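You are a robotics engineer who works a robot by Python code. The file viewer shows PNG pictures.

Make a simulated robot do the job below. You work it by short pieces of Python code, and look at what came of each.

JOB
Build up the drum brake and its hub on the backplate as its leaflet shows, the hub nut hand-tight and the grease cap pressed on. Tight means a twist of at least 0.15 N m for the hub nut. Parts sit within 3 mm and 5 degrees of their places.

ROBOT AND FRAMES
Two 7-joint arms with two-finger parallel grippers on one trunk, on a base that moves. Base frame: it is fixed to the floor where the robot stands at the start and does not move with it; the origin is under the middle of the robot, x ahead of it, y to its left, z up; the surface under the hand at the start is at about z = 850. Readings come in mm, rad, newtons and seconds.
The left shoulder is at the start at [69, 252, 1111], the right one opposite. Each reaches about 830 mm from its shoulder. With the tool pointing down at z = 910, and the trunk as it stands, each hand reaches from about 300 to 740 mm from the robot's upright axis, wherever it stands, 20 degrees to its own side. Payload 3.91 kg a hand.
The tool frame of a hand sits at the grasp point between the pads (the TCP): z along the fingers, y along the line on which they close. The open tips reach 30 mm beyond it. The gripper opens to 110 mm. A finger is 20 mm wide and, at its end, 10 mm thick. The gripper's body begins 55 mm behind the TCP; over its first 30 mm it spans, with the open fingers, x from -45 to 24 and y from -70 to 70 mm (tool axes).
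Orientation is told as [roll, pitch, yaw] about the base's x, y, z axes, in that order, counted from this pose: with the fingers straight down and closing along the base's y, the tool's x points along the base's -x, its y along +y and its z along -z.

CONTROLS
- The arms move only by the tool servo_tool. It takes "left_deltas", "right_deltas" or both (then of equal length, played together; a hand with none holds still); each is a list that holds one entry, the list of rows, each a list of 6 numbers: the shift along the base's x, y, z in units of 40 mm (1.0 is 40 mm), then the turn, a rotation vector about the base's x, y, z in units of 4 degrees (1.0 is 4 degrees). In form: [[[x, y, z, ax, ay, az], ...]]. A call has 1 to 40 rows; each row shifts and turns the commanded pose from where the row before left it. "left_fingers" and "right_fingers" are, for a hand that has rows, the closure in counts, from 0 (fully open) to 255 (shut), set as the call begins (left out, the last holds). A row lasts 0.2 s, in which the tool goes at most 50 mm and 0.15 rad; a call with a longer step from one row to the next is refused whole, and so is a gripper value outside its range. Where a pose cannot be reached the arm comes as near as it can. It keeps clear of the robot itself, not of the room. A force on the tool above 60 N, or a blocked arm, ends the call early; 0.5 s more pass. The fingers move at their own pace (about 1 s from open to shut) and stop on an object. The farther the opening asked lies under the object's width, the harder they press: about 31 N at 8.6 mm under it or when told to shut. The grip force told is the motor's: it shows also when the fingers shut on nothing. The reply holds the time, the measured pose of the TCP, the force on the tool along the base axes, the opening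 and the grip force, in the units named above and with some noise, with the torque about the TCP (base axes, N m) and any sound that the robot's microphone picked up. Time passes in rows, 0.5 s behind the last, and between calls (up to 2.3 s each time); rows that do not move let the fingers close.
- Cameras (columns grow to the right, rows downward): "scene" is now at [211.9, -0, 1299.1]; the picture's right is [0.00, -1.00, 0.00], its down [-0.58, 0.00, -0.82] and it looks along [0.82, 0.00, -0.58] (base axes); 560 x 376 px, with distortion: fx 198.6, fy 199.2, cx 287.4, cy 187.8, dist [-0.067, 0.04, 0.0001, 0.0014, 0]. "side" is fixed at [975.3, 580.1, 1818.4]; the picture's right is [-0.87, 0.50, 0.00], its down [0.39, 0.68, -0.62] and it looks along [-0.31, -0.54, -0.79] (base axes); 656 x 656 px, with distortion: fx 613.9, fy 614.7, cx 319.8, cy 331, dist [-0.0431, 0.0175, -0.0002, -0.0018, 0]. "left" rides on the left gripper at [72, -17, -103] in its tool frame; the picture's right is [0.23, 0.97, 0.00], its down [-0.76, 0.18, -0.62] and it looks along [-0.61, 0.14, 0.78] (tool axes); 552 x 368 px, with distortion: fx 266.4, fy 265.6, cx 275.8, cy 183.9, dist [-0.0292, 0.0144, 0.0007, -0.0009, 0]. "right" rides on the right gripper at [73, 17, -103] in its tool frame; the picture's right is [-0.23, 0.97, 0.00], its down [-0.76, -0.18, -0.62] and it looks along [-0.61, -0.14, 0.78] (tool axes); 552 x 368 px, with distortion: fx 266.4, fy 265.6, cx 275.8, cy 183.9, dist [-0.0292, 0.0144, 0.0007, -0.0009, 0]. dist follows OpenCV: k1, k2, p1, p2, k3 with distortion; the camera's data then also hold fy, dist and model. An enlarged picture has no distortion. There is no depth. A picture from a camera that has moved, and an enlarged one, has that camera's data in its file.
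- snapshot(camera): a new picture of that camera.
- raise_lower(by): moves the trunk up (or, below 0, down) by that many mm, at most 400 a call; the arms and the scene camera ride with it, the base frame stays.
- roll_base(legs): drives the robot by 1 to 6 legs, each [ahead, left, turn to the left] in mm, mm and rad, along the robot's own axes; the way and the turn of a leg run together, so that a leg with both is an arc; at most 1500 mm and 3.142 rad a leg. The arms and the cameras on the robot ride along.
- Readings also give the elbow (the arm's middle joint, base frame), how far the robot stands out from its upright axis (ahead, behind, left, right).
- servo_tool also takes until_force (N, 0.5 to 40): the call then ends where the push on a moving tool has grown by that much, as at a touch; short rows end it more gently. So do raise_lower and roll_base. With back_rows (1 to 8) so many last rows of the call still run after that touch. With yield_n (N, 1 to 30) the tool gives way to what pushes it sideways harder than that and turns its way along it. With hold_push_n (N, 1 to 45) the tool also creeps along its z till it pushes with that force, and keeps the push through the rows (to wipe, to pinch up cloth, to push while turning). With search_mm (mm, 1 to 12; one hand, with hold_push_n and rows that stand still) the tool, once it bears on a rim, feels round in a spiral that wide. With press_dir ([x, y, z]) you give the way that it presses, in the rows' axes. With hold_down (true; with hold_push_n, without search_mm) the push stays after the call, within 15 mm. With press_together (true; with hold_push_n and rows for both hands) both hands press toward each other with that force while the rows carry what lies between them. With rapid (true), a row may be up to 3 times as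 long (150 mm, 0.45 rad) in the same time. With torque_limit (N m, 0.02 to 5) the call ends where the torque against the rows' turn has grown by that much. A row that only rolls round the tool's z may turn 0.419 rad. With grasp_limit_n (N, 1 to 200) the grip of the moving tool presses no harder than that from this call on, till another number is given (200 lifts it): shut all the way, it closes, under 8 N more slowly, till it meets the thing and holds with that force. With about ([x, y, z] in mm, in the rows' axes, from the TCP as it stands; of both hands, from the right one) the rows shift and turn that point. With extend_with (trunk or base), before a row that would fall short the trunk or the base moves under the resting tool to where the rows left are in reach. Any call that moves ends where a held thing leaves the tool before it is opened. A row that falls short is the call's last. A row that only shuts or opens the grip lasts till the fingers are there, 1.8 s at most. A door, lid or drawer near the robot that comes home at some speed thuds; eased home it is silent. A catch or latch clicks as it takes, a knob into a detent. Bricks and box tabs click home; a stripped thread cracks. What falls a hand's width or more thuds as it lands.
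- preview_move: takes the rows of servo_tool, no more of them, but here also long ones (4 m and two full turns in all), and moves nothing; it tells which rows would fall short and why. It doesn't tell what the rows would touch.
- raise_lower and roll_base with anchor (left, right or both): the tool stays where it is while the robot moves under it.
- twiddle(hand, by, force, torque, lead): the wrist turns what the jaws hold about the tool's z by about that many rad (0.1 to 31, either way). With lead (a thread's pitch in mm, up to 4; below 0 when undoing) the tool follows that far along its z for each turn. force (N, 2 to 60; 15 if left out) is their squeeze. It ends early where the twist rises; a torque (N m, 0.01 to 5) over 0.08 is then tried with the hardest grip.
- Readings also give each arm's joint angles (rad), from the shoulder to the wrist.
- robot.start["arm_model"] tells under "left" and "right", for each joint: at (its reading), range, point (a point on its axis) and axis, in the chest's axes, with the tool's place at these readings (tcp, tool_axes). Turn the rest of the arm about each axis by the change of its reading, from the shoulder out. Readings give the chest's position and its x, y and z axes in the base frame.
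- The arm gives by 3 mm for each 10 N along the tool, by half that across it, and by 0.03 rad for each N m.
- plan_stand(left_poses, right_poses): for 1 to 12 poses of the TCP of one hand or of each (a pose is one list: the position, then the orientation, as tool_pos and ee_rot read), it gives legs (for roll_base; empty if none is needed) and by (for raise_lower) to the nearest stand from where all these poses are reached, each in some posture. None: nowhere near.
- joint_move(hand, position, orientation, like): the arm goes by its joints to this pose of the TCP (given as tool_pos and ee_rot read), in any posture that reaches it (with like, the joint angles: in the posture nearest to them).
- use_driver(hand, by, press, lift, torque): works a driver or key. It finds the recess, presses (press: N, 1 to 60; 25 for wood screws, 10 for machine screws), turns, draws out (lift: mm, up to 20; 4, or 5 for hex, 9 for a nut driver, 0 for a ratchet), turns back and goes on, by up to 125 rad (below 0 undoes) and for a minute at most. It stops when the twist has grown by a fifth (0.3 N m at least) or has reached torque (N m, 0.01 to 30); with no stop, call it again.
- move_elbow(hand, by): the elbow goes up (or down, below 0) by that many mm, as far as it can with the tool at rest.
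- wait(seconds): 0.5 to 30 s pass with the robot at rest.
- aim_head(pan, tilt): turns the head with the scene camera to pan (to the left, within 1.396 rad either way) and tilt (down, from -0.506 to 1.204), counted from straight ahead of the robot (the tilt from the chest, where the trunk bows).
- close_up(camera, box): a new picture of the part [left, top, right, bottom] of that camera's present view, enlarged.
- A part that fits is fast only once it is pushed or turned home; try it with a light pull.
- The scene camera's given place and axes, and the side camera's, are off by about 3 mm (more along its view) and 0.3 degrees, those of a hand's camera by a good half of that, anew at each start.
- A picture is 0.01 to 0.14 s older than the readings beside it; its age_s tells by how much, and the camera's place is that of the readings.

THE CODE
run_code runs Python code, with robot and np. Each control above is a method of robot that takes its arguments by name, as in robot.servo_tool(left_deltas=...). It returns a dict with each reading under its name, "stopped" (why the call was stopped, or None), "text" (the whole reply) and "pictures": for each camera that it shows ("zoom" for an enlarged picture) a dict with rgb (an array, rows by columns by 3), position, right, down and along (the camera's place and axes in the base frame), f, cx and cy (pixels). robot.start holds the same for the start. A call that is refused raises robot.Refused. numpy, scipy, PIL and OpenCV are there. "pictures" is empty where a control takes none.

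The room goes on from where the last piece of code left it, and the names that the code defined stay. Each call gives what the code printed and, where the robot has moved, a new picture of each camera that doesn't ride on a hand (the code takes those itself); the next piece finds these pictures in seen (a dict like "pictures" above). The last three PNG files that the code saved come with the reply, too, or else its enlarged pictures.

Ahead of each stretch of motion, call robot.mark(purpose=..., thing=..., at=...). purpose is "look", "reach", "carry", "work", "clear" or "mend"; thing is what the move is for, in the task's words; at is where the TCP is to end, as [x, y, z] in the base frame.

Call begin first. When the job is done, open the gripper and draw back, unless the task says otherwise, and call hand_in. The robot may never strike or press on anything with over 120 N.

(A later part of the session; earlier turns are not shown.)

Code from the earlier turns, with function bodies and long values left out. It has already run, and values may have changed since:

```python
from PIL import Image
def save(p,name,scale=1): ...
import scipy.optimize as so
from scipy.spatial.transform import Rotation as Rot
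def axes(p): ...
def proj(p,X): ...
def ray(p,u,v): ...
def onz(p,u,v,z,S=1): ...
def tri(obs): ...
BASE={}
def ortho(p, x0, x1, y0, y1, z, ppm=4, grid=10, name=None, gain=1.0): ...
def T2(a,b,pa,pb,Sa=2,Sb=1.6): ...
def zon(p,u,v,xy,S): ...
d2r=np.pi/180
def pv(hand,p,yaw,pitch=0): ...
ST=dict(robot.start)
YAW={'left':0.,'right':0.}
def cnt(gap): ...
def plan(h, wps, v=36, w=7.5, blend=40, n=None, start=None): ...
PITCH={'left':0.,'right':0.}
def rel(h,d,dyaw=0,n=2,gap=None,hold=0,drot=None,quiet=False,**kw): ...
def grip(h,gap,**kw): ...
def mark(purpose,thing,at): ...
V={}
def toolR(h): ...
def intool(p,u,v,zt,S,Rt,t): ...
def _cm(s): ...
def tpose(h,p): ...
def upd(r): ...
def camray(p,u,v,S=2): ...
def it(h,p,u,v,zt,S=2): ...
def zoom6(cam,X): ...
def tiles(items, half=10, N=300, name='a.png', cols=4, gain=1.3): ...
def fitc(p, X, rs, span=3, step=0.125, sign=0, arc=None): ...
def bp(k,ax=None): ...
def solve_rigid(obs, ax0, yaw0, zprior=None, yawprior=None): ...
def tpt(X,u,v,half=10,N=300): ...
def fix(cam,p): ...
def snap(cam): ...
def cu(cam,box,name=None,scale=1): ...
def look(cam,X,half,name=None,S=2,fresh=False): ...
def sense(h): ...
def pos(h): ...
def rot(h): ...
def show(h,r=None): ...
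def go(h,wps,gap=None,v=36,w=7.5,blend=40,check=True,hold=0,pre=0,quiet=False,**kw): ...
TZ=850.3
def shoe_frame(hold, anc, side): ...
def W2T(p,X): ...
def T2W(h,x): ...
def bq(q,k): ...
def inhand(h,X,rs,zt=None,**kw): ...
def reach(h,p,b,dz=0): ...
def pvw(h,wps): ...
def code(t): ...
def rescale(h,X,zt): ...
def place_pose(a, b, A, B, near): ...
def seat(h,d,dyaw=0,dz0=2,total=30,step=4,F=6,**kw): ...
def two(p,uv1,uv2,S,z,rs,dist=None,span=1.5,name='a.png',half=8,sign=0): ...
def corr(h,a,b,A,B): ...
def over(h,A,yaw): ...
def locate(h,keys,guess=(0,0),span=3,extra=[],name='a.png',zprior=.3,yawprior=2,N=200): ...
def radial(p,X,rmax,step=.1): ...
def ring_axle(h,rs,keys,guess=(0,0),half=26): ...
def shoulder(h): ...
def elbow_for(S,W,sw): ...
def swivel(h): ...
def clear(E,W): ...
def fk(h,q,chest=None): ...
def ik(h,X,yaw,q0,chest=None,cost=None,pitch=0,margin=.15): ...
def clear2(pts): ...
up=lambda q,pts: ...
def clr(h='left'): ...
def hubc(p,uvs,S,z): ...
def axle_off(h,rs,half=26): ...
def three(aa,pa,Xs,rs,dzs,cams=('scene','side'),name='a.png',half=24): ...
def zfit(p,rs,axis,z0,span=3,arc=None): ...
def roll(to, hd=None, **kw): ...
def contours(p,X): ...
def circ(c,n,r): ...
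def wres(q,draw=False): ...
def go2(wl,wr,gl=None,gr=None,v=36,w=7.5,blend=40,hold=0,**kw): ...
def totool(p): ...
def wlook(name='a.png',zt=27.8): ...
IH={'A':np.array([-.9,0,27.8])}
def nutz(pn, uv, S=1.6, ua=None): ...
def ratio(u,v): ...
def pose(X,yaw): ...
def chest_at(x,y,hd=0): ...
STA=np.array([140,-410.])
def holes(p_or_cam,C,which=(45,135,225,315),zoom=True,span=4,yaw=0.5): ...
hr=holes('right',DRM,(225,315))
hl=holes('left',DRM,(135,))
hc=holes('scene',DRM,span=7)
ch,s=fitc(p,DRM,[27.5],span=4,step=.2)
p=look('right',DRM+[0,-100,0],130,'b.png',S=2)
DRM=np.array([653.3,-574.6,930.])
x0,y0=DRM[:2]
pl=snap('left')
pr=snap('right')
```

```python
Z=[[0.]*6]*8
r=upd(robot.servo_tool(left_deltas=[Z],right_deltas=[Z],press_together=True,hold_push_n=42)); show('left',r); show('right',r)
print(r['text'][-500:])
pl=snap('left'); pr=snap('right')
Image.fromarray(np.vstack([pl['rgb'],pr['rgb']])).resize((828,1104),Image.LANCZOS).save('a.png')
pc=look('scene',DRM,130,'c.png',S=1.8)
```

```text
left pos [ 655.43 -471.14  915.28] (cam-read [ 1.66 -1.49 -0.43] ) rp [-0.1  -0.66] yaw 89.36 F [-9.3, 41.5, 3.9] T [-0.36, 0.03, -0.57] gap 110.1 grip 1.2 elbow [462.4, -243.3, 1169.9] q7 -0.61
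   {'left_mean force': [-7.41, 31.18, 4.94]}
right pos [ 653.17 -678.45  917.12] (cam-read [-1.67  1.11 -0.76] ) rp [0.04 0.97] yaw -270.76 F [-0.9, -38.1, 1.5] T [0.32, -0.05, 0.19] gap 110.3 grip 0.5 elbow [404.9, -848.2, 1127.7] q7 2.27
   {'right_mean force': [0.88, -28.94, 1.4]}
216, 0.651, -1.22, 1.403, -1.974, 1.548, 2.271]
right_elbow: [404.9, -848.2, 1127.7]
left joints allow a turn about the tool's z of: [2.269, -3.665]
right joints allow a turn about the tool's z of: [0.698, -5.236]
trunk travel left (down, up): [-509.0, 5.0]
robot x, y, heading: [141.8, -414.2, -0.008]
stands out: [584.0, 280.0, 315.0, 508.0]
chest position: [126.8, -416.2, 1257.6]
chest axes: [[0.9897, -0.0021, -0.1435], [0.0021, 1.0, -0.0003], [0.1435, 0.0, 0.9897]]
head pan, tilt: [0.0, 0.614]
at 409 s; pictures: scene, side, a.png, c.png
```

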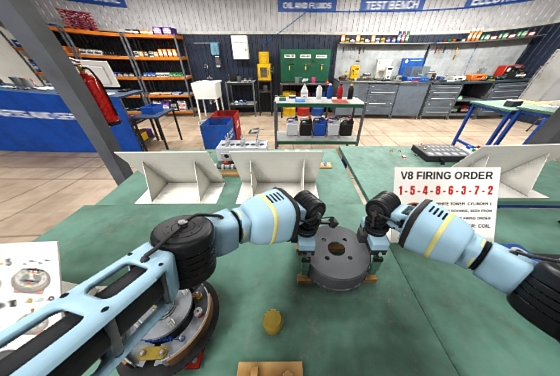

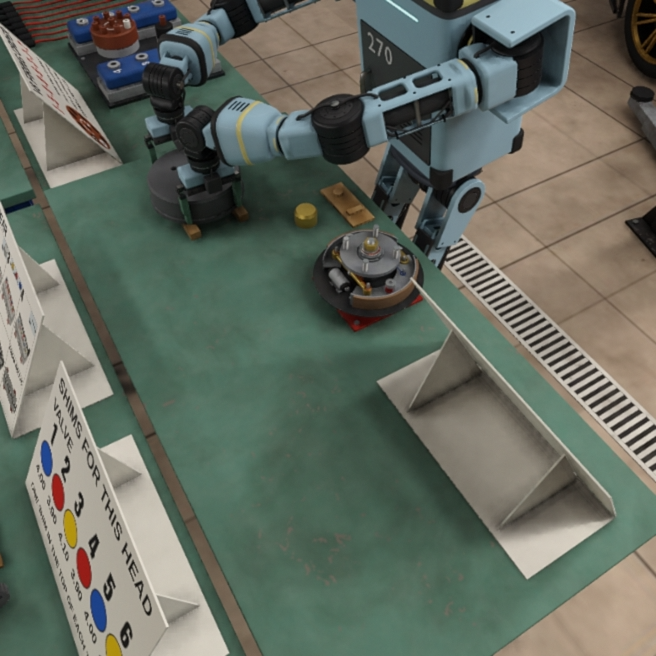

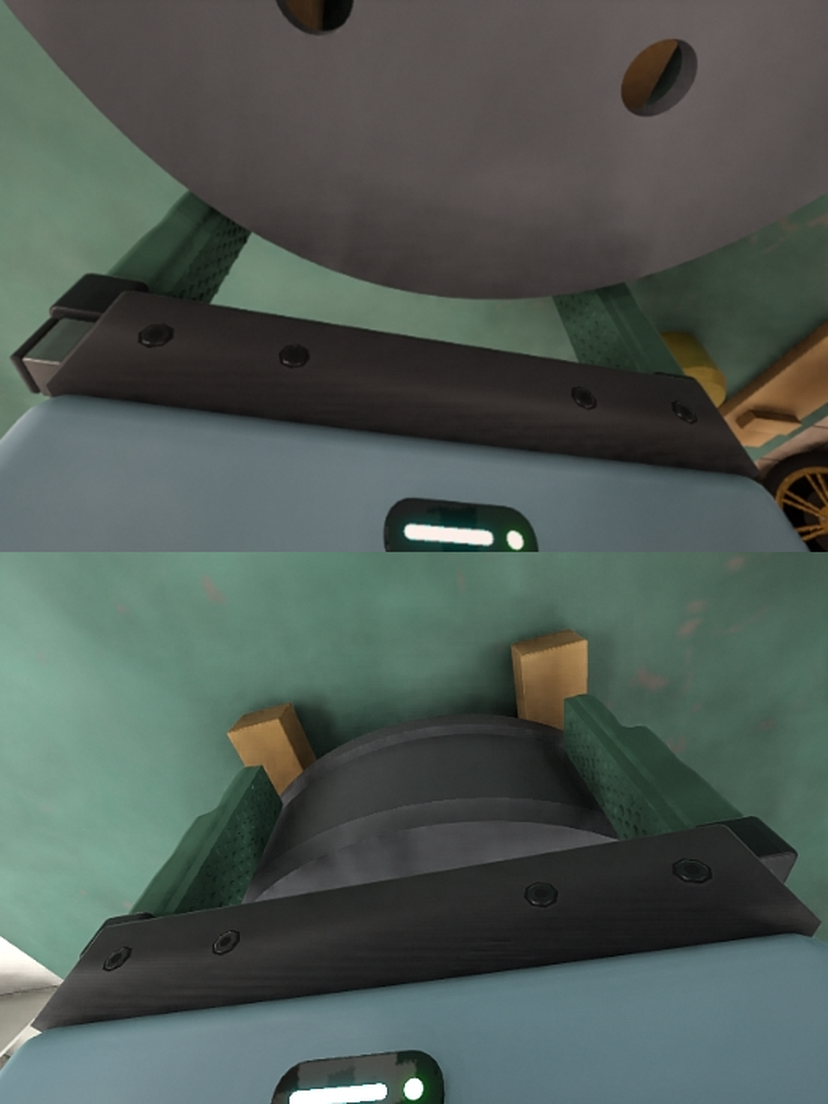

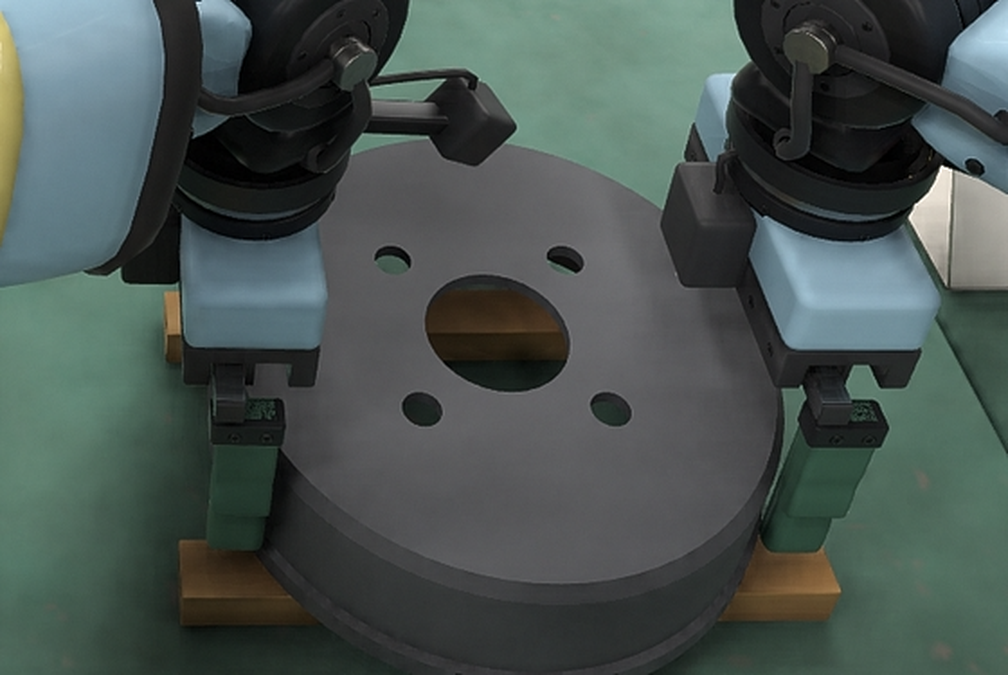

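```python
def drum_in_left(show_=True):
    snap('left'); out=[]
    for k in ('H1','H2'):
        X=T2W('left',IH[k]); p=zoom6('left',X); c_,s=fitc(p,X,[7.3],span=3,step=.1,arc=None if k=='H1' else range(20,161,5)); out.append((c_,p)); 
        if show_: print(k,'slip',W2T(p,c_)-IH[k],round(s,2),c_)
    return out
IH['H1']=W2T(pl,DRM+[-35.6,35.1,0]+np.array([1,-1,0])); IH['H2']=W2T(pl,DRM+[35.1,35.6,0]+np.array([1,-1,0]))
o=drum_in_left()
IH['H1']=W2T(o[0][1],o[0][0]); IH['H2']=W2T(o[1][1],o[1][0]); print(IH['H1'],IH['H2'])
V['dl3']=BASE['left']; V['dr3']=BASE['right']
mark('carry','drum',[459.6,-23,953])
up=[[0,0,z/40,0,0,0] for z in (1.5,2.5,3,4,4,3,2)]+[[0.]*6]*3
r=upd(robot.servo_tool(left_deltas=[up],right_deltas=[up],press_together=True,hold_push_n=42)); show('left',r); show('right',r)
o=drum_in_left()
pl=snap('left'); pr=snap('right')
Image.fromarray(np.vstack([pl['rgb'],pr['rgb']])).resize((828,1104),Image.LANCZOS).save('a.png')
pc=look('scene',DRM,130,'c.png',S=1.8)
```

```text
H1 slip [-0.21 -0.9   0.  ] 0.72 [ 619.6 -540.3  930. ]
H2 slip [-0.01 -1.1  -0.  ] 1.05 [ 690.5 -540.   930. ]
[ 68.56  36.01 -15.82] [ 67.58 -34.89 -15.84]
left pos [ 659.96 -471.63  926.25] (cam-read [ 1.72 -0.66 -0.29] ) rp [ 0.01 -1.63] yaw 89.63 F [-4.1, 42.4, -17.5] T [0.0, -0.23, -0.67] gap 110.1 grip 0.6 elbow [467.2, -241.2, 1177.8] q7 -0.59
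   {'left_mean force': [-3.53, 42.05, -17.24]}
right pos [ 655.67 -678.59  928.26] (cam-read [-1.26 -0.17  0.92] ) rp [0.83 1.79] yaw -271.74 F [3.1, -41.9, -16.7] T [-0.03, 0.22, -0.24] gap 110.3 grip 0.0 elbow [406.1, -849.9, 1134.8] q7 2.30
   {'right_mean force': [3.73, -42.2, -16.14]}
H1 slip [ 0.2  -0.7  -0.01] 0.77 [ 625.08 -540.93  939.93]
H2 slip [ 0.4   0.3  -0.01] 1.08 [ 694.98 -540.58  940.02]
at 411 s; pictures: scene, side, a.png, c.png
```

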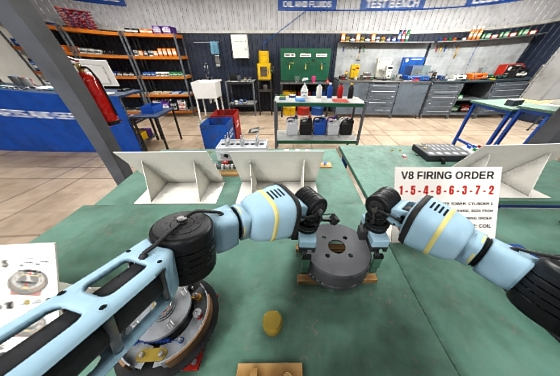

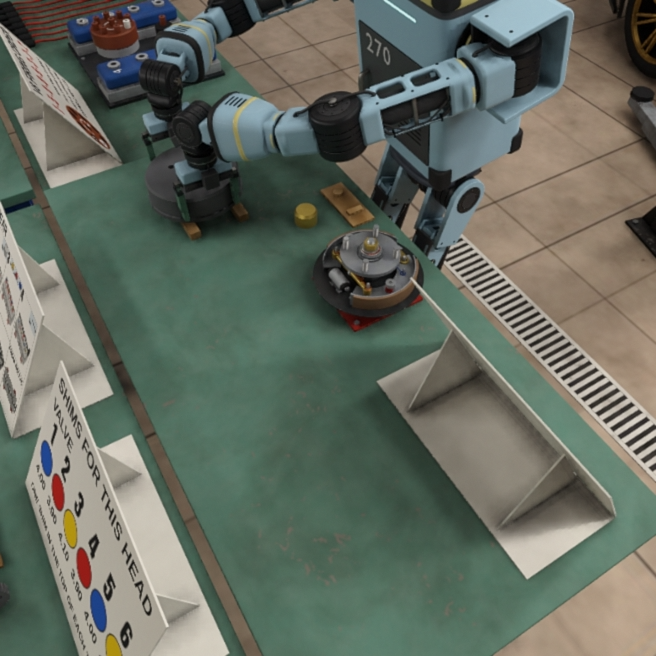

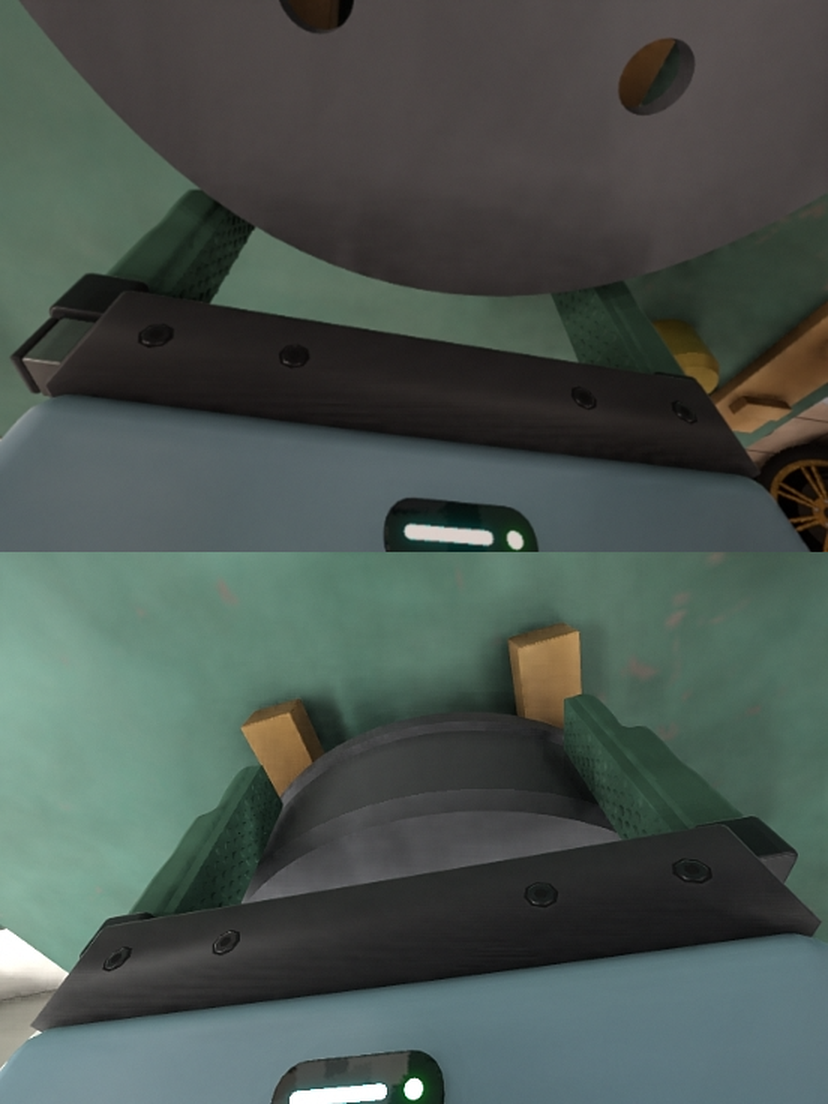

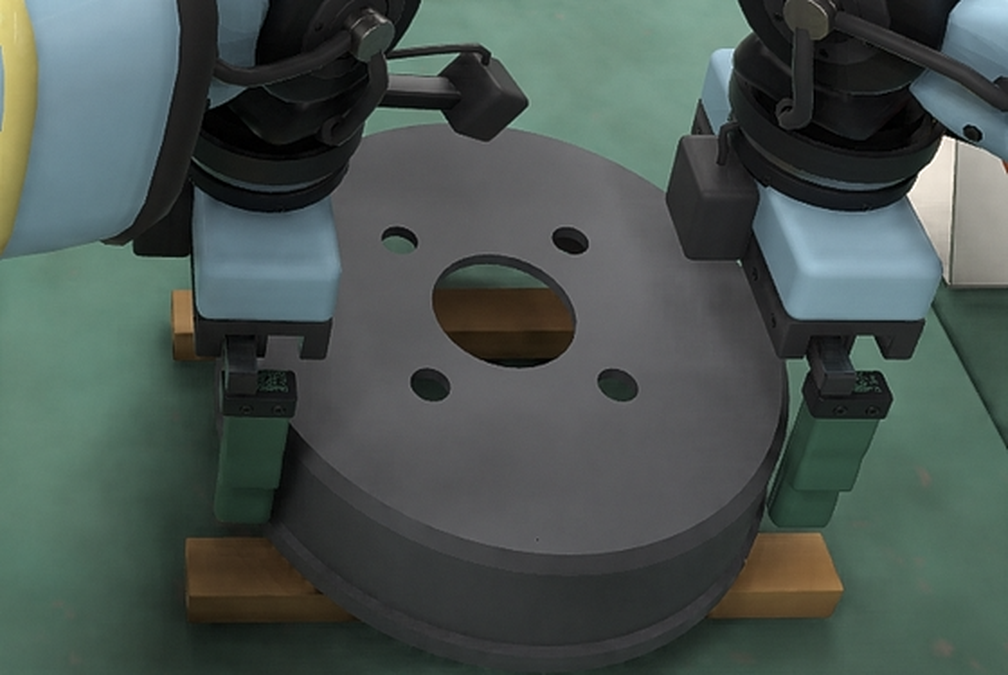

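```python
def drum_state():
    snap('left'); best=None
    X=T2W('left',IH['H1']); p1=zoom6('left',X); c1,s1=fitc(p1,X,[7.3],span=3,step=.1)
    X=T2W('left',IH['H2']); p2=zoom6('left',X); c2,s2=fitc(p2,X,[7.3],span=3,step=.1,arc=range(20,161,5))
    o=np.array(p1['position']); k=70.71/np.linalg.norm(c1-c2); a=o+(c1-o)*k; b=o+(c2-o)*k
    print('holes in tool',W2T(p1,a),W2T(p1,b),'world',a,b,'clock',ST['clock']); return a,b,p1,p2
a=drum_state()
pr=snap('right'); pz=cu('right',[200,80,380,200]); V['dr4']=pz
r=upd(robot.wait(seconds=2)); print(r['left_mean force'],r['right_mean force'])
a=drum_state()
pz2=cu('right',[200,80,380,200]); 
Image.fromarray(np.vstack([pz['rgb'],pz2['rgb']])).save('a.png')
```

```text
holes in tool [ 68.68  35.92 -14.79] [ 67.89 -34.78 -14.81] world [ 624.47 -540.82  938.89] [ 695.18 -540.46  938.98] clock 411.1
[-3.28, 41.45, -17.03] [3.19, -41.57, -16.42]
holes in tool [ 68.68  35.92 -14.79] [ 67.89 -34.78 -14.81] world [ 623.41 -540.02  936.59] [ 694.12 -539.63  936.55] clock 413.1
at 413 s; pictures: scene, side, a.png
```

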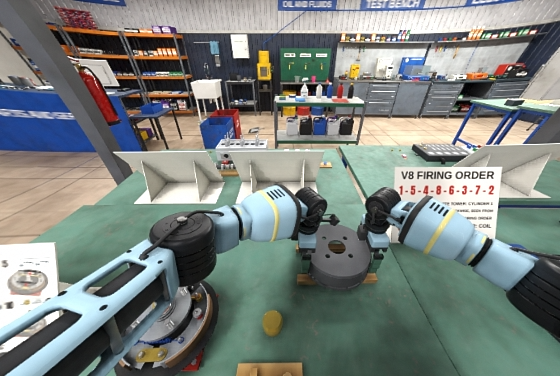

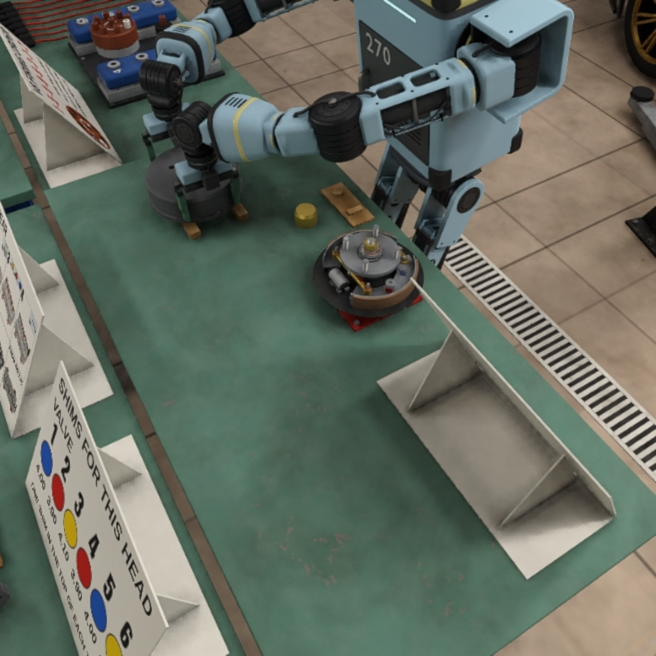

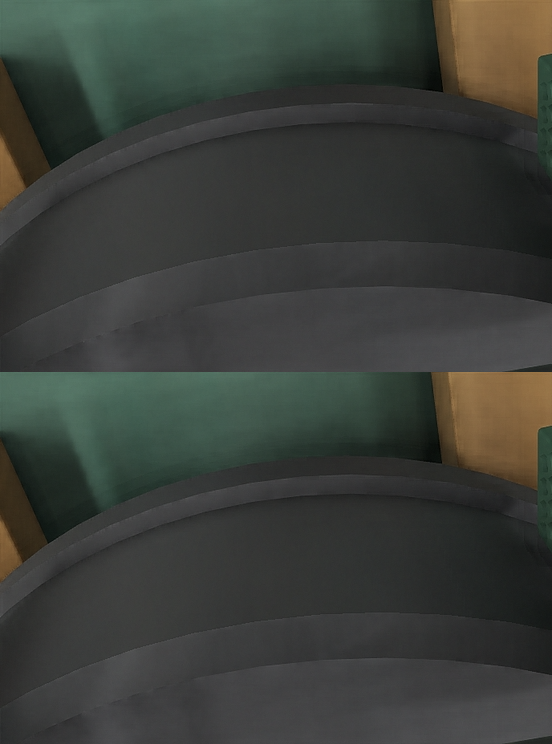

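```python
def both(rows,F=43,check=True,**kw):
    rows=[[float(x) for x in r_] for r_ in rows]
    if check:
        t=robot.preview_move(left_deltas=[rows],right_deltas=[rows])['text']
        if 'every row is in reach' not in t: print('NOT MOVED:',t); raise RuntimeError('reach')
    r=upd(robot.servo_tool(left_deltas=[rows],right_deltas=[rows],press_together=True,hold_push_n=F,**kw)); show('left',r); show('right',r); return r
rows,_=plan('left',[(0,0,40,0),(-45,100,140,0)],v=16,blend=30,start=(0,0,0,0,0))
print(len(rows),np.array(rows).sum(0)*40)
r=both(rows+[[0]*6])
a=drum_state()
pc=look('scene',(a[0]+a[1])/2+[0,-35,0],130,'c.png',S=1.8)
```

```text
14 [-45. 100. 140.   0.   0.   0.]
left pos [ 609.43 -390.44 1074.32] (cam-read [0.86 1.51 0.43] ) rp [ 0.35 -0.  ] yaw 90.00 F [0.1, 0.2, 0.3] T [0.01, -0.03, 0.0] gap 109.7 grip 0.0 elbow [479.9, -112.5, 1252.2] q7 -0.34
right pos [ 608.6  -557.17 1075.47] (cam-read [0.21 1.26 0.15] ) rp [0.3  0.18] yaw -270.02 F [-0.3, -0.5, 0.2] T [0.0, 0.03, -0.01] gap 110.2 grip 0.1 elbow [444.6, -805.7, 1178.3] q7 2.65
holes in tool [ 67.12  34.85 -22.36] [ 67.13 -35.86 -22.42] world [ 575.16 -456.8  1097.15] [ 645.86 -456.83 1096.68] clock 416.6
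at 417 s; pictures: scene, side, c.png
```

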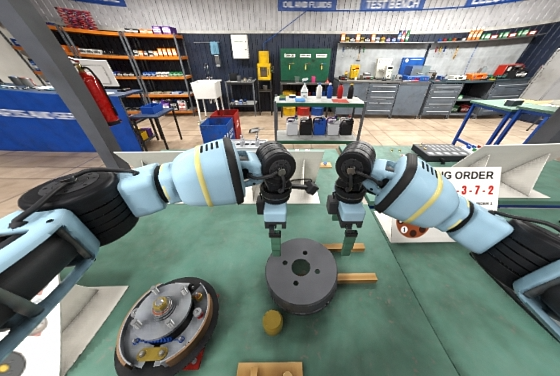

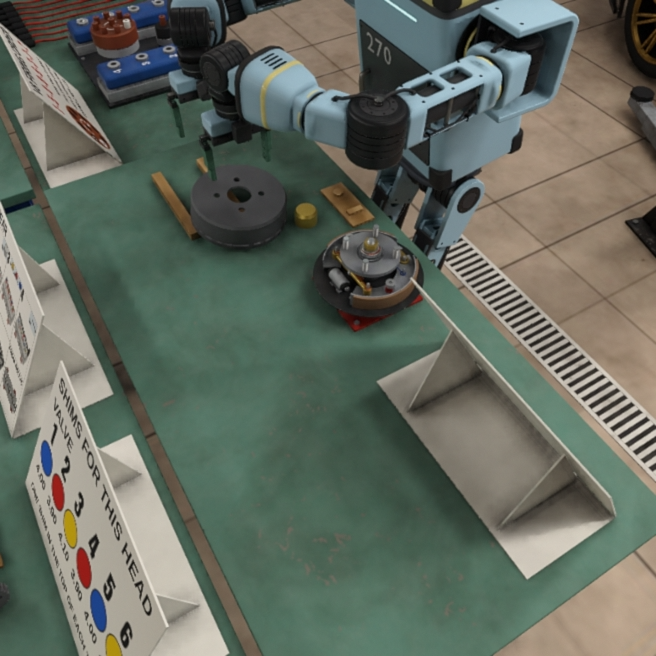

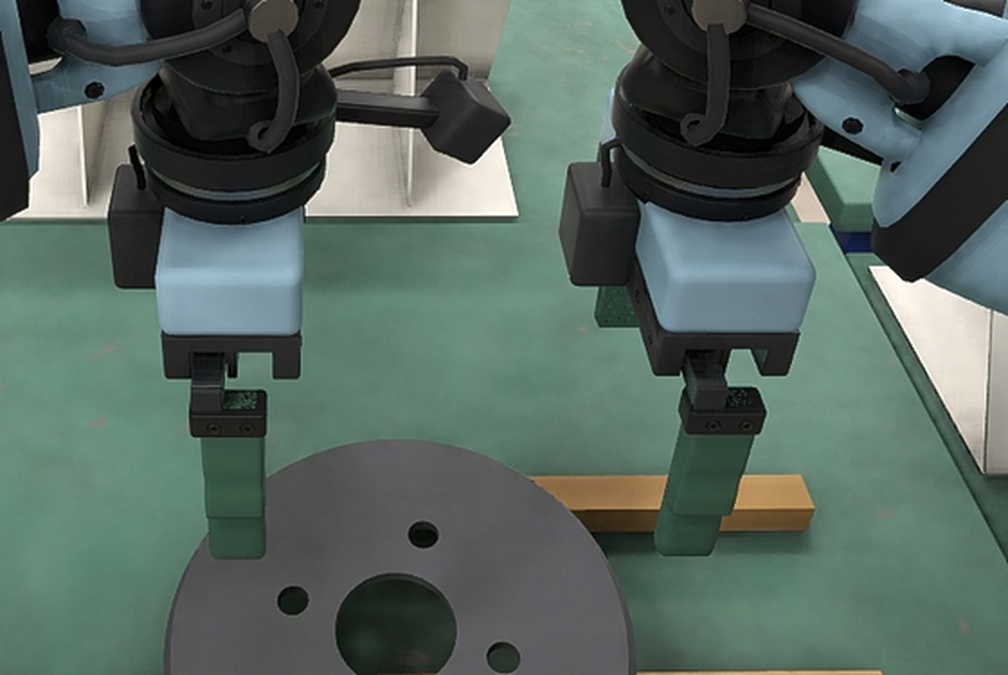

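```python
print(r['text'])
C=np.array([590,-460,900.])
ps=look('side',C,230,'a.png',S=1.7); V['ds5']=ps
pc=look('scene',C,220,'b.png',S=2.2); V['dc5']=pc
pl=snap('left'); pr=snap('right'); V['dl5']=pl; V['dr5']=pr
Image.fromarray(np.vstack([pl['rgb'],pr['rgb']])).resize((828,1104),Image.LANCZOS).save('c.png')
```

```text
clock: 416.6
left_tool_pos: [609.0, -391.2, 1074.1]
left_ee_rot: [0.005, 0.0, 1.571]
left_contact_force: [0.1, 0.2, 0.3]
left_wrist_torque: [0.01, -0.03, 0.0]
left_finger_gap: 109.7
left_gripper_force: 0.0
left_joint angles: [1.703, 0.255, -1.527, 1.485, -1.58, 1.611, -0.34]
left_elbow: [479.9, -112.5, 1252.2]
right_tool_pos: [608.5, -557.8, 1075.4]
right_ee_rot: [0.005, 0.004, 1.571]
right_contact_force: [-0.3, -0.5, 0.2]
right_wrist_torque: [0.0, 0.03, -0.01]
right_finger_gap: 110.2
right_gripper_force: 0.1
right_joint angles: [1.424, 0.492, -1.138, 1.667, -1.806, 1.881, 2.651]
right_elbow: [444.6, -805.7, 1178.3]
left joints allow a turn about the tool's z of: [2.618, -3.316]
right joints allow a turn about the tool's z of: [0.349, -5.585]
trunk travel left (down, up): [-509.0, 5.0]
robot x, y, heading: [141.9, -414.2, -0.008]
stands out: [538.0, 280.0, 370.0, 461.0]
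chest position: [129.3, -416.1, 1259.1]
chest axes: [[0.9895, -0.002, -0.1443], [0.002, 1.0, -0.0002], [0.1443, -0.0001, 0.9895]]
head pan, tilt: [0.0, 0.614]
at 417 s; pictures: a.png, b.png, c.png
```

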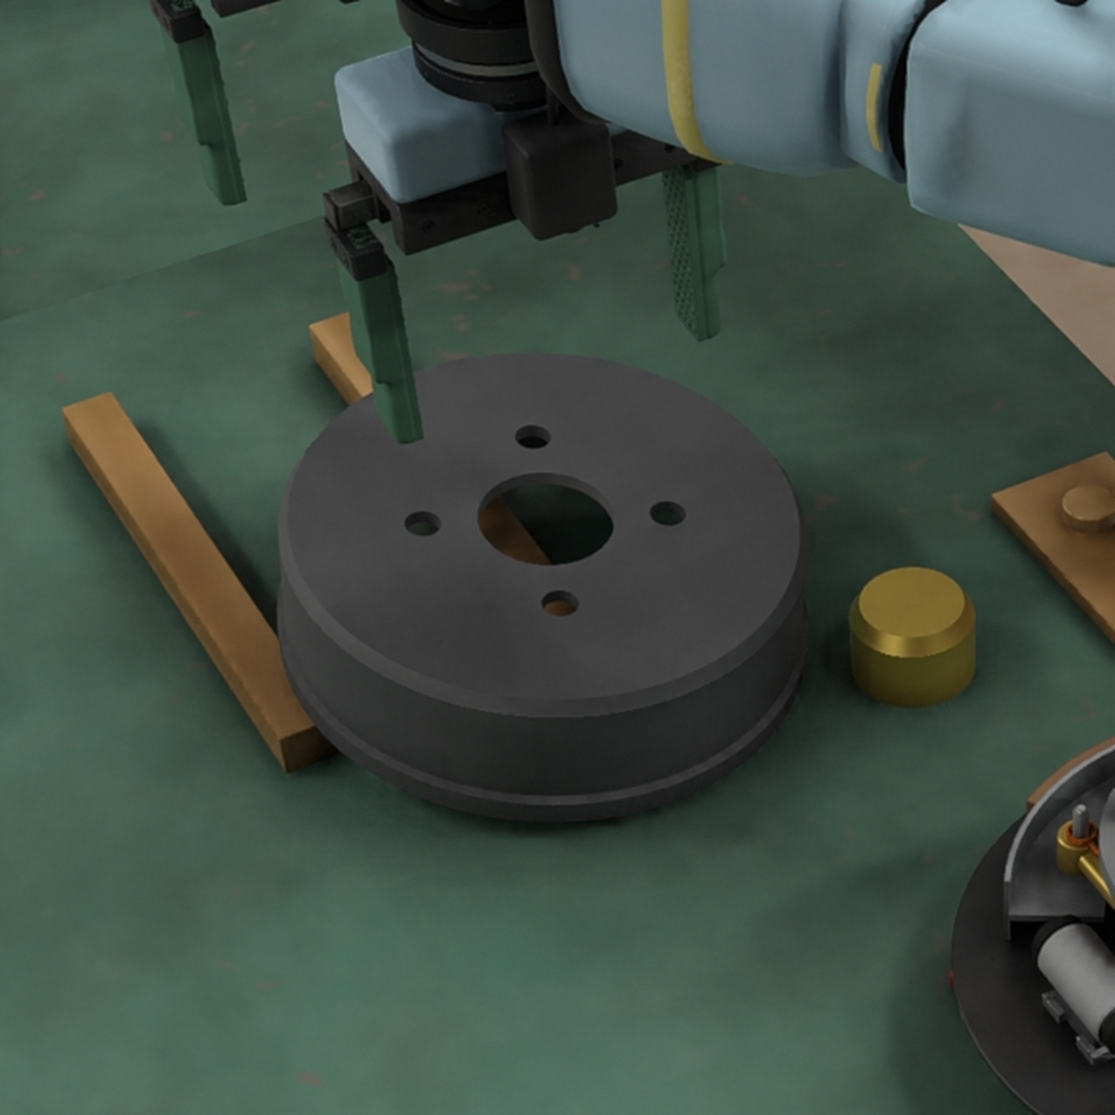

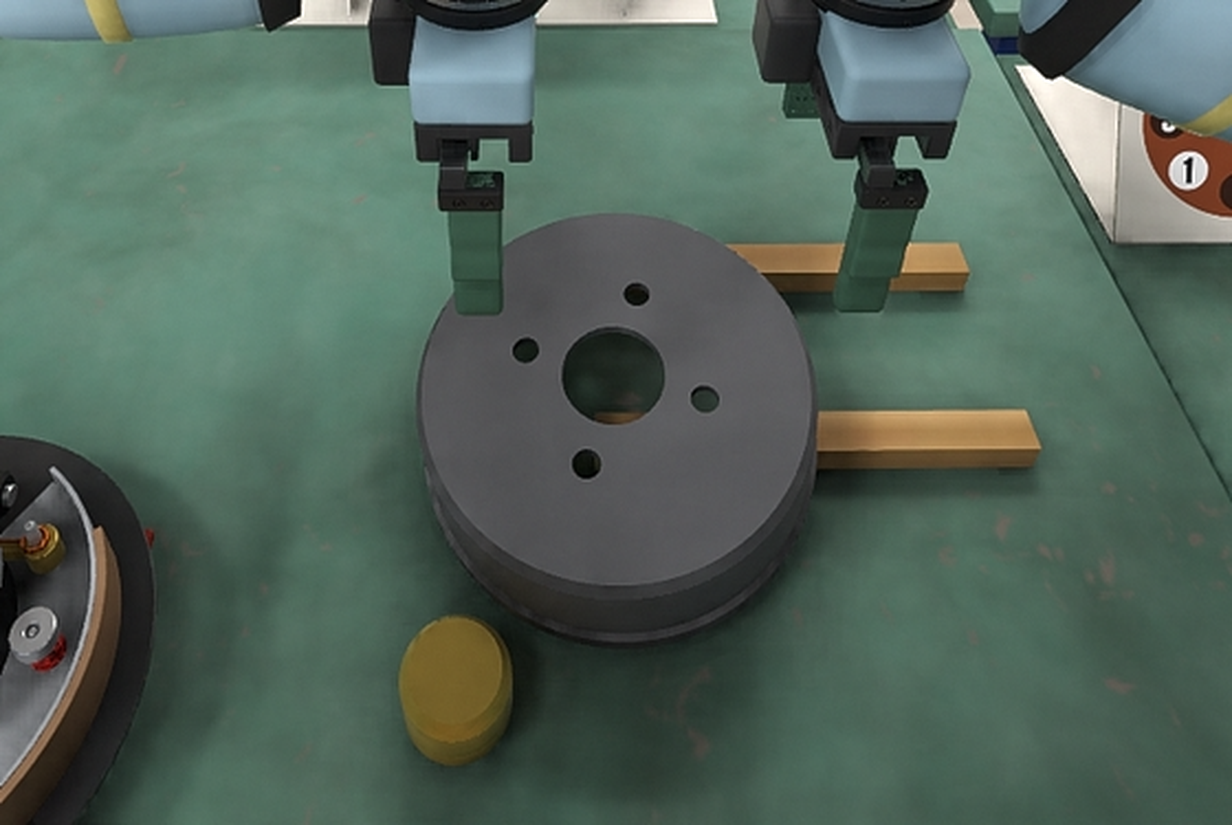

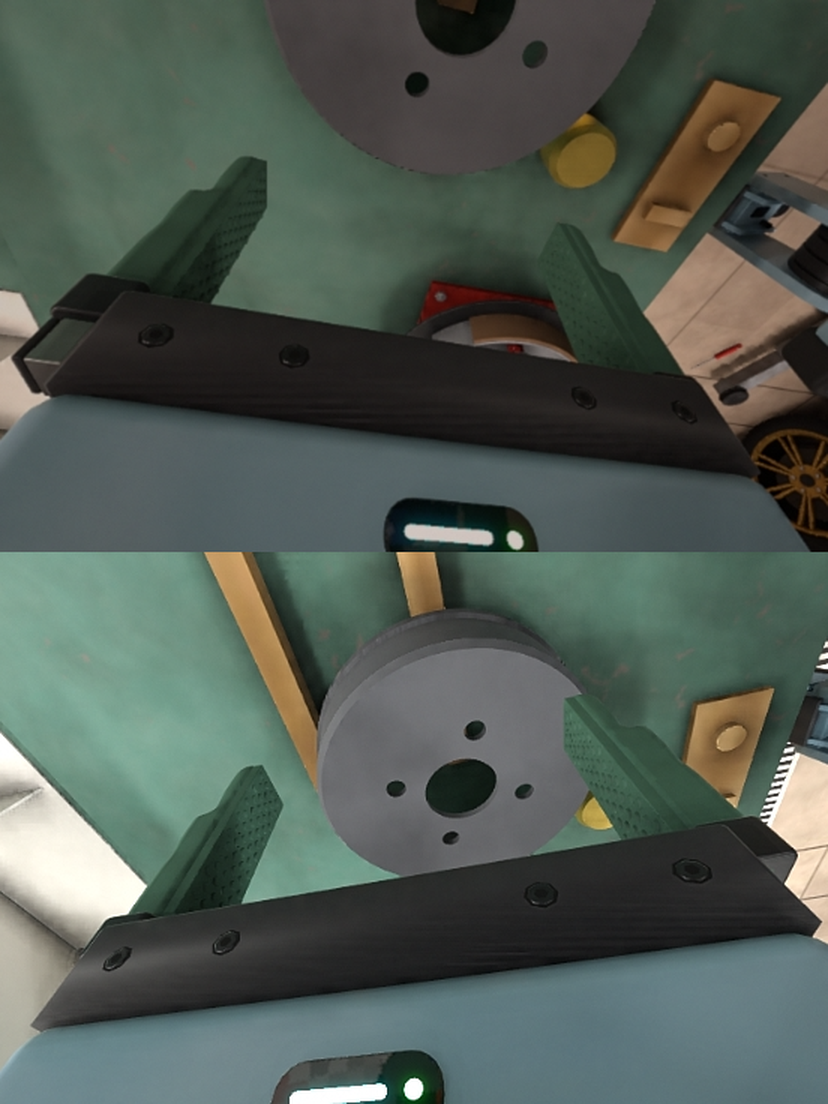

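```python
ps,pc,pl,pr=V['ds5'],V['dc5'],V['dl5'],V['dr5']
obs={'A':[(ps,422,523,1.7),(pc,636,293,2.2),(pr,396,788-552,1.5)],
     'B':[(ps,560,603,1.7),(pc,525,350,2.2),(pr,450,838-552,1.5),(pl,416,84,1.5)],
     'C':[(ps,667,513,1.7),(pc,586,463,2.2),(pr,523,791-552,1.5),(pl,535,53,1.5)],
     'D':[(ps,533,436,1.7),(pc,704,398,2.2),(pr,475,730-552,1.5)]}
for k,v in obs.items(): print(k,tri(v))
def fitpose(cams,x0):
    def pts(x):
        R=Rot.from_euler('xyz',[x[3],x[4],0],degrees=True); return {k:x[:3]+R.apply(50*np.array([np.cos((x[5]+90*i)*d2r),np.sin((x[5]+90*i)*d2r),0])) for i,k in enumerate('ABCD')}
    def f(x):
        Pp=pts(x); e=[]
        for k,v in obs.items():
            for (p,u,w,S) in v:
                if any(p is c_ for c_ in cams):
                    q=(np.array(proj(p,Pp[k]))+.5)*S-.5; dep=np.linalg.norm(Pp[k]-p['position']); e+=list((q-[u,w])/S*dep/p['f'])
        return e
    s=so.least_squares(f,x0); return s.x,np.abs(s.fun).max()
x0=[600,-480,920,0,0,-20]
print('right',fitpose([pr],x0)); print('r+l',fitpose([pr,pl],x0)); print('scene',fitpose([pc],x0)); print('all',fitpose([pr,pl,pc,ps],x0))
# battens
p2=V['dr2']
print('far -y end',[onz(p2,u,v,870.3,2) for u,v in [(411,166),(455,154)]],'near -y end',[onz(p2,u,v,870.3,2) for u,v in [(627,105),(676,97)]])
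p2=V['dl2']
print('far +y end',[onz(p2,u,v,870.3,2) for u,v in [(411,145),(456,151)]],'near +y end',[onz(p2,u,v,870.3,2) for u,v in [(631,193),(672,200)]])
print('now',[onz(pl,u,v,870.3,1.5) for u,v in [(440,7),(472,13)]],[onz(pr,u,v-552,870.3,1.5) for u,v in [(398,556),(433,556),(207,556),(240,556)]])
```

```text
A (array([ 640.38, -473.79,  930.76]), array([1.34, 1.51, 1.2 ]))
B (array([ 610.53, -410.2 ,  922.29]), array([1.57, 1.55, 1.2 , 1.81]))
C (array([ 547.22, -441.81,  919.76]), array([1.6 , 1.49, 1.02, 1.43]))
D (array([ 576.92, -504.92,  928.61]), array([1.14, 1.55, 0.86]))
right (array([ 593.14, -456.79,  922.23,   -4.59,   -5.7 ,  -19.24]), np.float64(0.07078461732158327))
r+l (array([ 593.63, -456.96,  922.39,   -4.78,   -6.41,  -19.5 ]), np.float64(1.7811695208331833))
scene (array([ 593.14, -456.3 ,  925.36,   -5.02,   -4.69,  -18.6 ]), np.float64(0.17237272187625313))
all (array([ 593.84, -457.61,  925.3 ,   -5.47,   -5.01,  -19.01]), np.float64(2.15871580211376))
far -y end [array([ 723.79, -699.48,  870.3 ]), array([ 698.98, -699.94,  870.3 ])] near -y end [array([ 607.88, -702.97,  870.3 ]), array([ 583.78, -701.17,  870.3 ])]
far +y end [array([ 725.64, -449.72,  870.3 ]), array([ 702.37, -451.85,  870.3 ])] near +y end [array([ 605.97, -451.  ,  870.3 ]), array([ 582.59, -452.42,  870.3 ])]
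now [array([ 604.53, -447.57,  870.3 ]), array([ 583.25, -449.17,  870.3 ])] [array([ 604.67, -609.  ,  870.3 ]), array([ 582.73, -603.88,  870.3 ]), array([ 724.14, -637.38,  870.3 ]), array([ 703.52, -632.45,  870.3 ])]
at 417 s; pictures: none, as the robot has not moved
```

```python
def R6(q): return Rot.from_euler('ZYX',q,degrees=True)
def ypr(R,near):
    e=R.as_euler('ZYX',degrees=True); e[0]=near+(e[0]-near+180)%360-180; return e
def plan6(h,wps,v=30,w=7,blend=30,n=None,start=None):
    # wps: (x,y,z,yaw,pitch,roll)
    p0=np.r_[pos(h),ypr(rot(h),YAW[h])] if start is None else np.array(start,float)
    W=[p0]+[np.r_[q,np.zeros(6-len(q))] for q in wps]; pts=[W[0]]
    for i in range(1,len(W)-1):
        a,b,c_=W[i-1],W[i],W[i+1]; la=np.linalg.norm((b-a)[:3])+1e-6; lc=np.linalg.norm((c_-b)[:3])+1e-6
        s=b+(a-b)*min(blend/la,.45); e=b+(c_-b)*min(blend/lc,.45)
        for t in np.linspace(0,1,9): pts.append((1-t)**2*s+2*t*(1-t)*b+t*t*e)
    pts.append(W[-1]); pts=np.array(pts); d=np.diff(pts,axis=0)
    cost=np.maximum(np.linalg.norm(d[:,:3],axis=1)/v,np.linalg.norm(d[:,3:],axis=1)/w)+1e-9; cs=np.r_[0,np.cumsum(cost)]
    if n is None: n=int(np.ceil(cs[-1]+2)) if cs[-1]>1.0 else 2
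    sp=np.minimum(1,np.minimum((np.arange(n)+.7)/2.2,(n-np.arange(n)-.5)/2.6)); s=np.r_[0,np.cumsum(sp)]; s*=cs[-1]/s[-1]
    Q=np.stack([np.interp(s,cs,pts[:,k]) for k in range(6)],1); Rs=[R6(q[3:]) for q in Q]
    return [[float(x) for x in list((Q[i+1,:3]-Q[i,:3])/40)+list((Rs[i+1]*Rs[i].inv()).as_rotvec()/d2r/4)] for i in range(n)]
def rows6(wl=None,wr=None,hold=0,n=None,**k):
    W={h:w_ for h,w_ in (('left',wl),('right',wr)) if w_}
    n=n or max(len(plan6(h,w_,**k)) for h,w_ in W.items())
    return {h+'_deltas':[plan6(h,w_,n=n,**k)+[[0.]*6]*hold] for h,w_ in W.items()}
def go6(wl=None,wr=None,gl=None,gr=None,hold=0,v=30,w=7,blend=30,n=None,**kw):
    D=rows6(wl,wr,hold,n,v=v,w=w,blend=blend); t=robot.preview_move(**D)['text']
    if 'every row is in reach' not in t: print('NOT MOVED:',t); raise RuntimeError('reach')
    if gl is not None: kw['left_fingers']=cnt(gl)
    if gr is not None: kw['right_fingers']=cnt(gr)
    r=upd(robot.servo_tool(**D,**kw))
    for h in ('left','right'):
        if h+'_deltas' in D: show(h,r); PITCH[h]=ypr(rot(h),YAW[h])[1]
    return r
def az(a): return np.array([np.cos(a*d2r),np.sin(a*d2r),0])
def cradle(h,C,phi,out=0,zrim=870.3,dz=0,th=25):
    # TCP pose of a hand whose slanted open fingers touch the rim's lower edge
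    u=az(90+phi)*(1 if h=='left' else -1); s,c_=np.sin(th*d2r),np.cos(th*d2r); dl=11.6
    r_=95.3+(30-dl)*s+10*c_+out; z=zrim+(30-dl)*c_-10*s+dz
    X=np.r_[np.array(C[:2])+u[:2]*r_,z]
    return tuple(X)+((90+phi,th,0) if h=='left' else (-270+phi,-th,0))
C2=np.array([650,-560.]); print(cradle('left',C2,25),cradle('right',C2,25))
print('leaflet2',onz(pc,1116,241,TZ,2.2),onz(pc,1018,67,TZ,2.2))
for h in ('left','right'):
    wp=[cradle(h,C2,25,25,dz=110),cradle(h,C2,25,14),cradle(h,C2,25,-8),cradle(h,C2,25,-8,dz=150)]
    print(h,robot.preview_move(**rows6(**{'w'+h[0]:wp},v=40))['text'])
DT=np.array([593.5,-457,923.]); RD=Rot.from_euler('xyz',[-4.7,-5.4,0],degrees=True)
def pinch(DT,RD,a,up=0): return tuple(DT+RD.apply(66.3*az(a)+[0,0,up]))+tuple(ypr(RD*R6([a-90,0,0]),30))
print(pinch(DT,RD,125)); print(robot.preview_move(**rows6(wl=[pinch(DT,RD,125,60),pinch(DT,RD,125),pinch(np.r_[C2,930],Rot.identity(),90)],v=40))['text'])
```

```text
(np.float64(602.6079034496327), np.float64(-458.36732097027993), np.float64(882.7498806640674), 115, 25, 0) (np.float64(697.3920965503673), np.float64(-661.6326790297201), np.float64(882.7498806640674), -245, -25, 0)
leaflet2 [ 742.26 -816.31  850.3 ] [ 921.11 -813.19  850.3 ]
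left every row is in reach
right every row is in reach
(np.float64(556.0594402711088), np.float64(-402.872842247581), np.float64(914.9909250951143), np.float64(34.883544953713624), np.float64(-1.7363048427153258), np.float64(-6.941508261298381))
left hand would fall short: row 15, 16 (row 15: the arm would meet the other arm; short by 14.0 mm and 0.07 rad; the last pose is in reach with the trunk moved by -250.0 mm; with extend_with the robot looks for a place from which the rows are in reach)
at 417 s; pictures: scene, side
```

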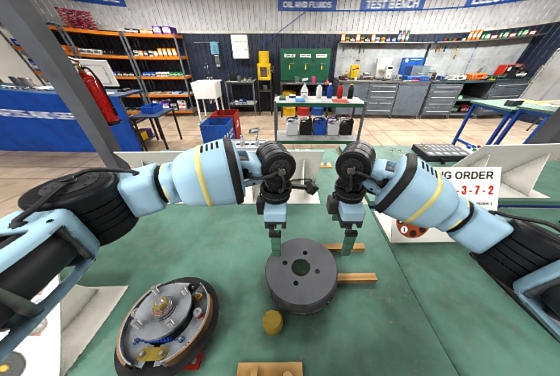

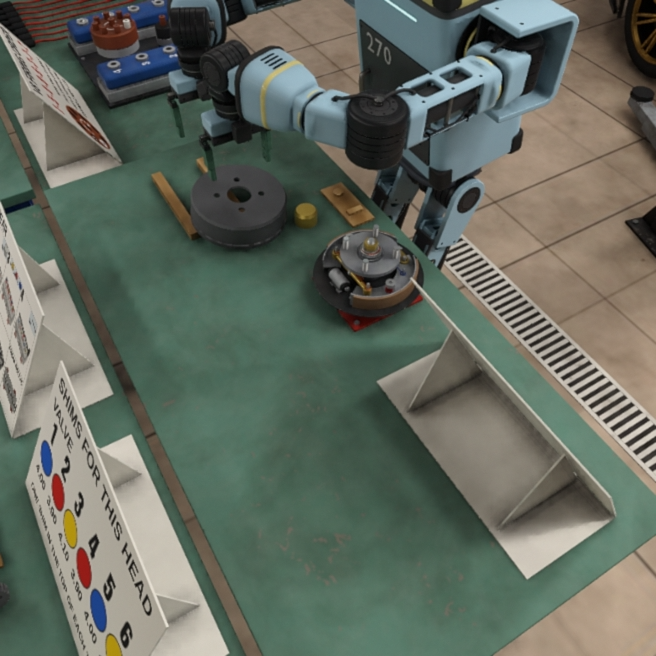

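```python
mark('mend','drum',list(pinch(DT,RD,125)[:3]))
go6([pinch(DT,RD,125,52)],[cradle('right',C2,25,25,dz=115)],gl=100,v=24,w=6)
pl=snap('left'); Image.fromarray(pl['rgb']).resize((1104,736),Image.LANCZOS).save('a.png')
pc=look('scene',DT,170,'b.png',S=2); ps=look('side',DT,170,'c.png',S=1.5)
```

```text
left pos [ 551.24 -399.3   968.8 ] (cam-read [-1.12 -0.99 -0.8 ] ) rp [-7.39 -1.9 ] yaw 35.01 F [0.5, -0.3, -0.4] T [-0.01, 0.01, 0.0] gap 99.8 grip 0.0 elbow [470.8, -84.6, 1200.9] q7 -1.06
right pos [ 707.02 -683.31  999.91] (cam-read [-0.36 -0.42  0.81] ) rp [ -0.4 -25.4] yaw -244.79 F [0.3, 0.6, 0.1] T [-0.02, -0.01, 0.01] gap 110.2 grip 0.1 elbow [438.7, -812.3, 1166.9] q7 1.44
at 420 s; pictures: scene, side, a.png, b.png, c.png
```

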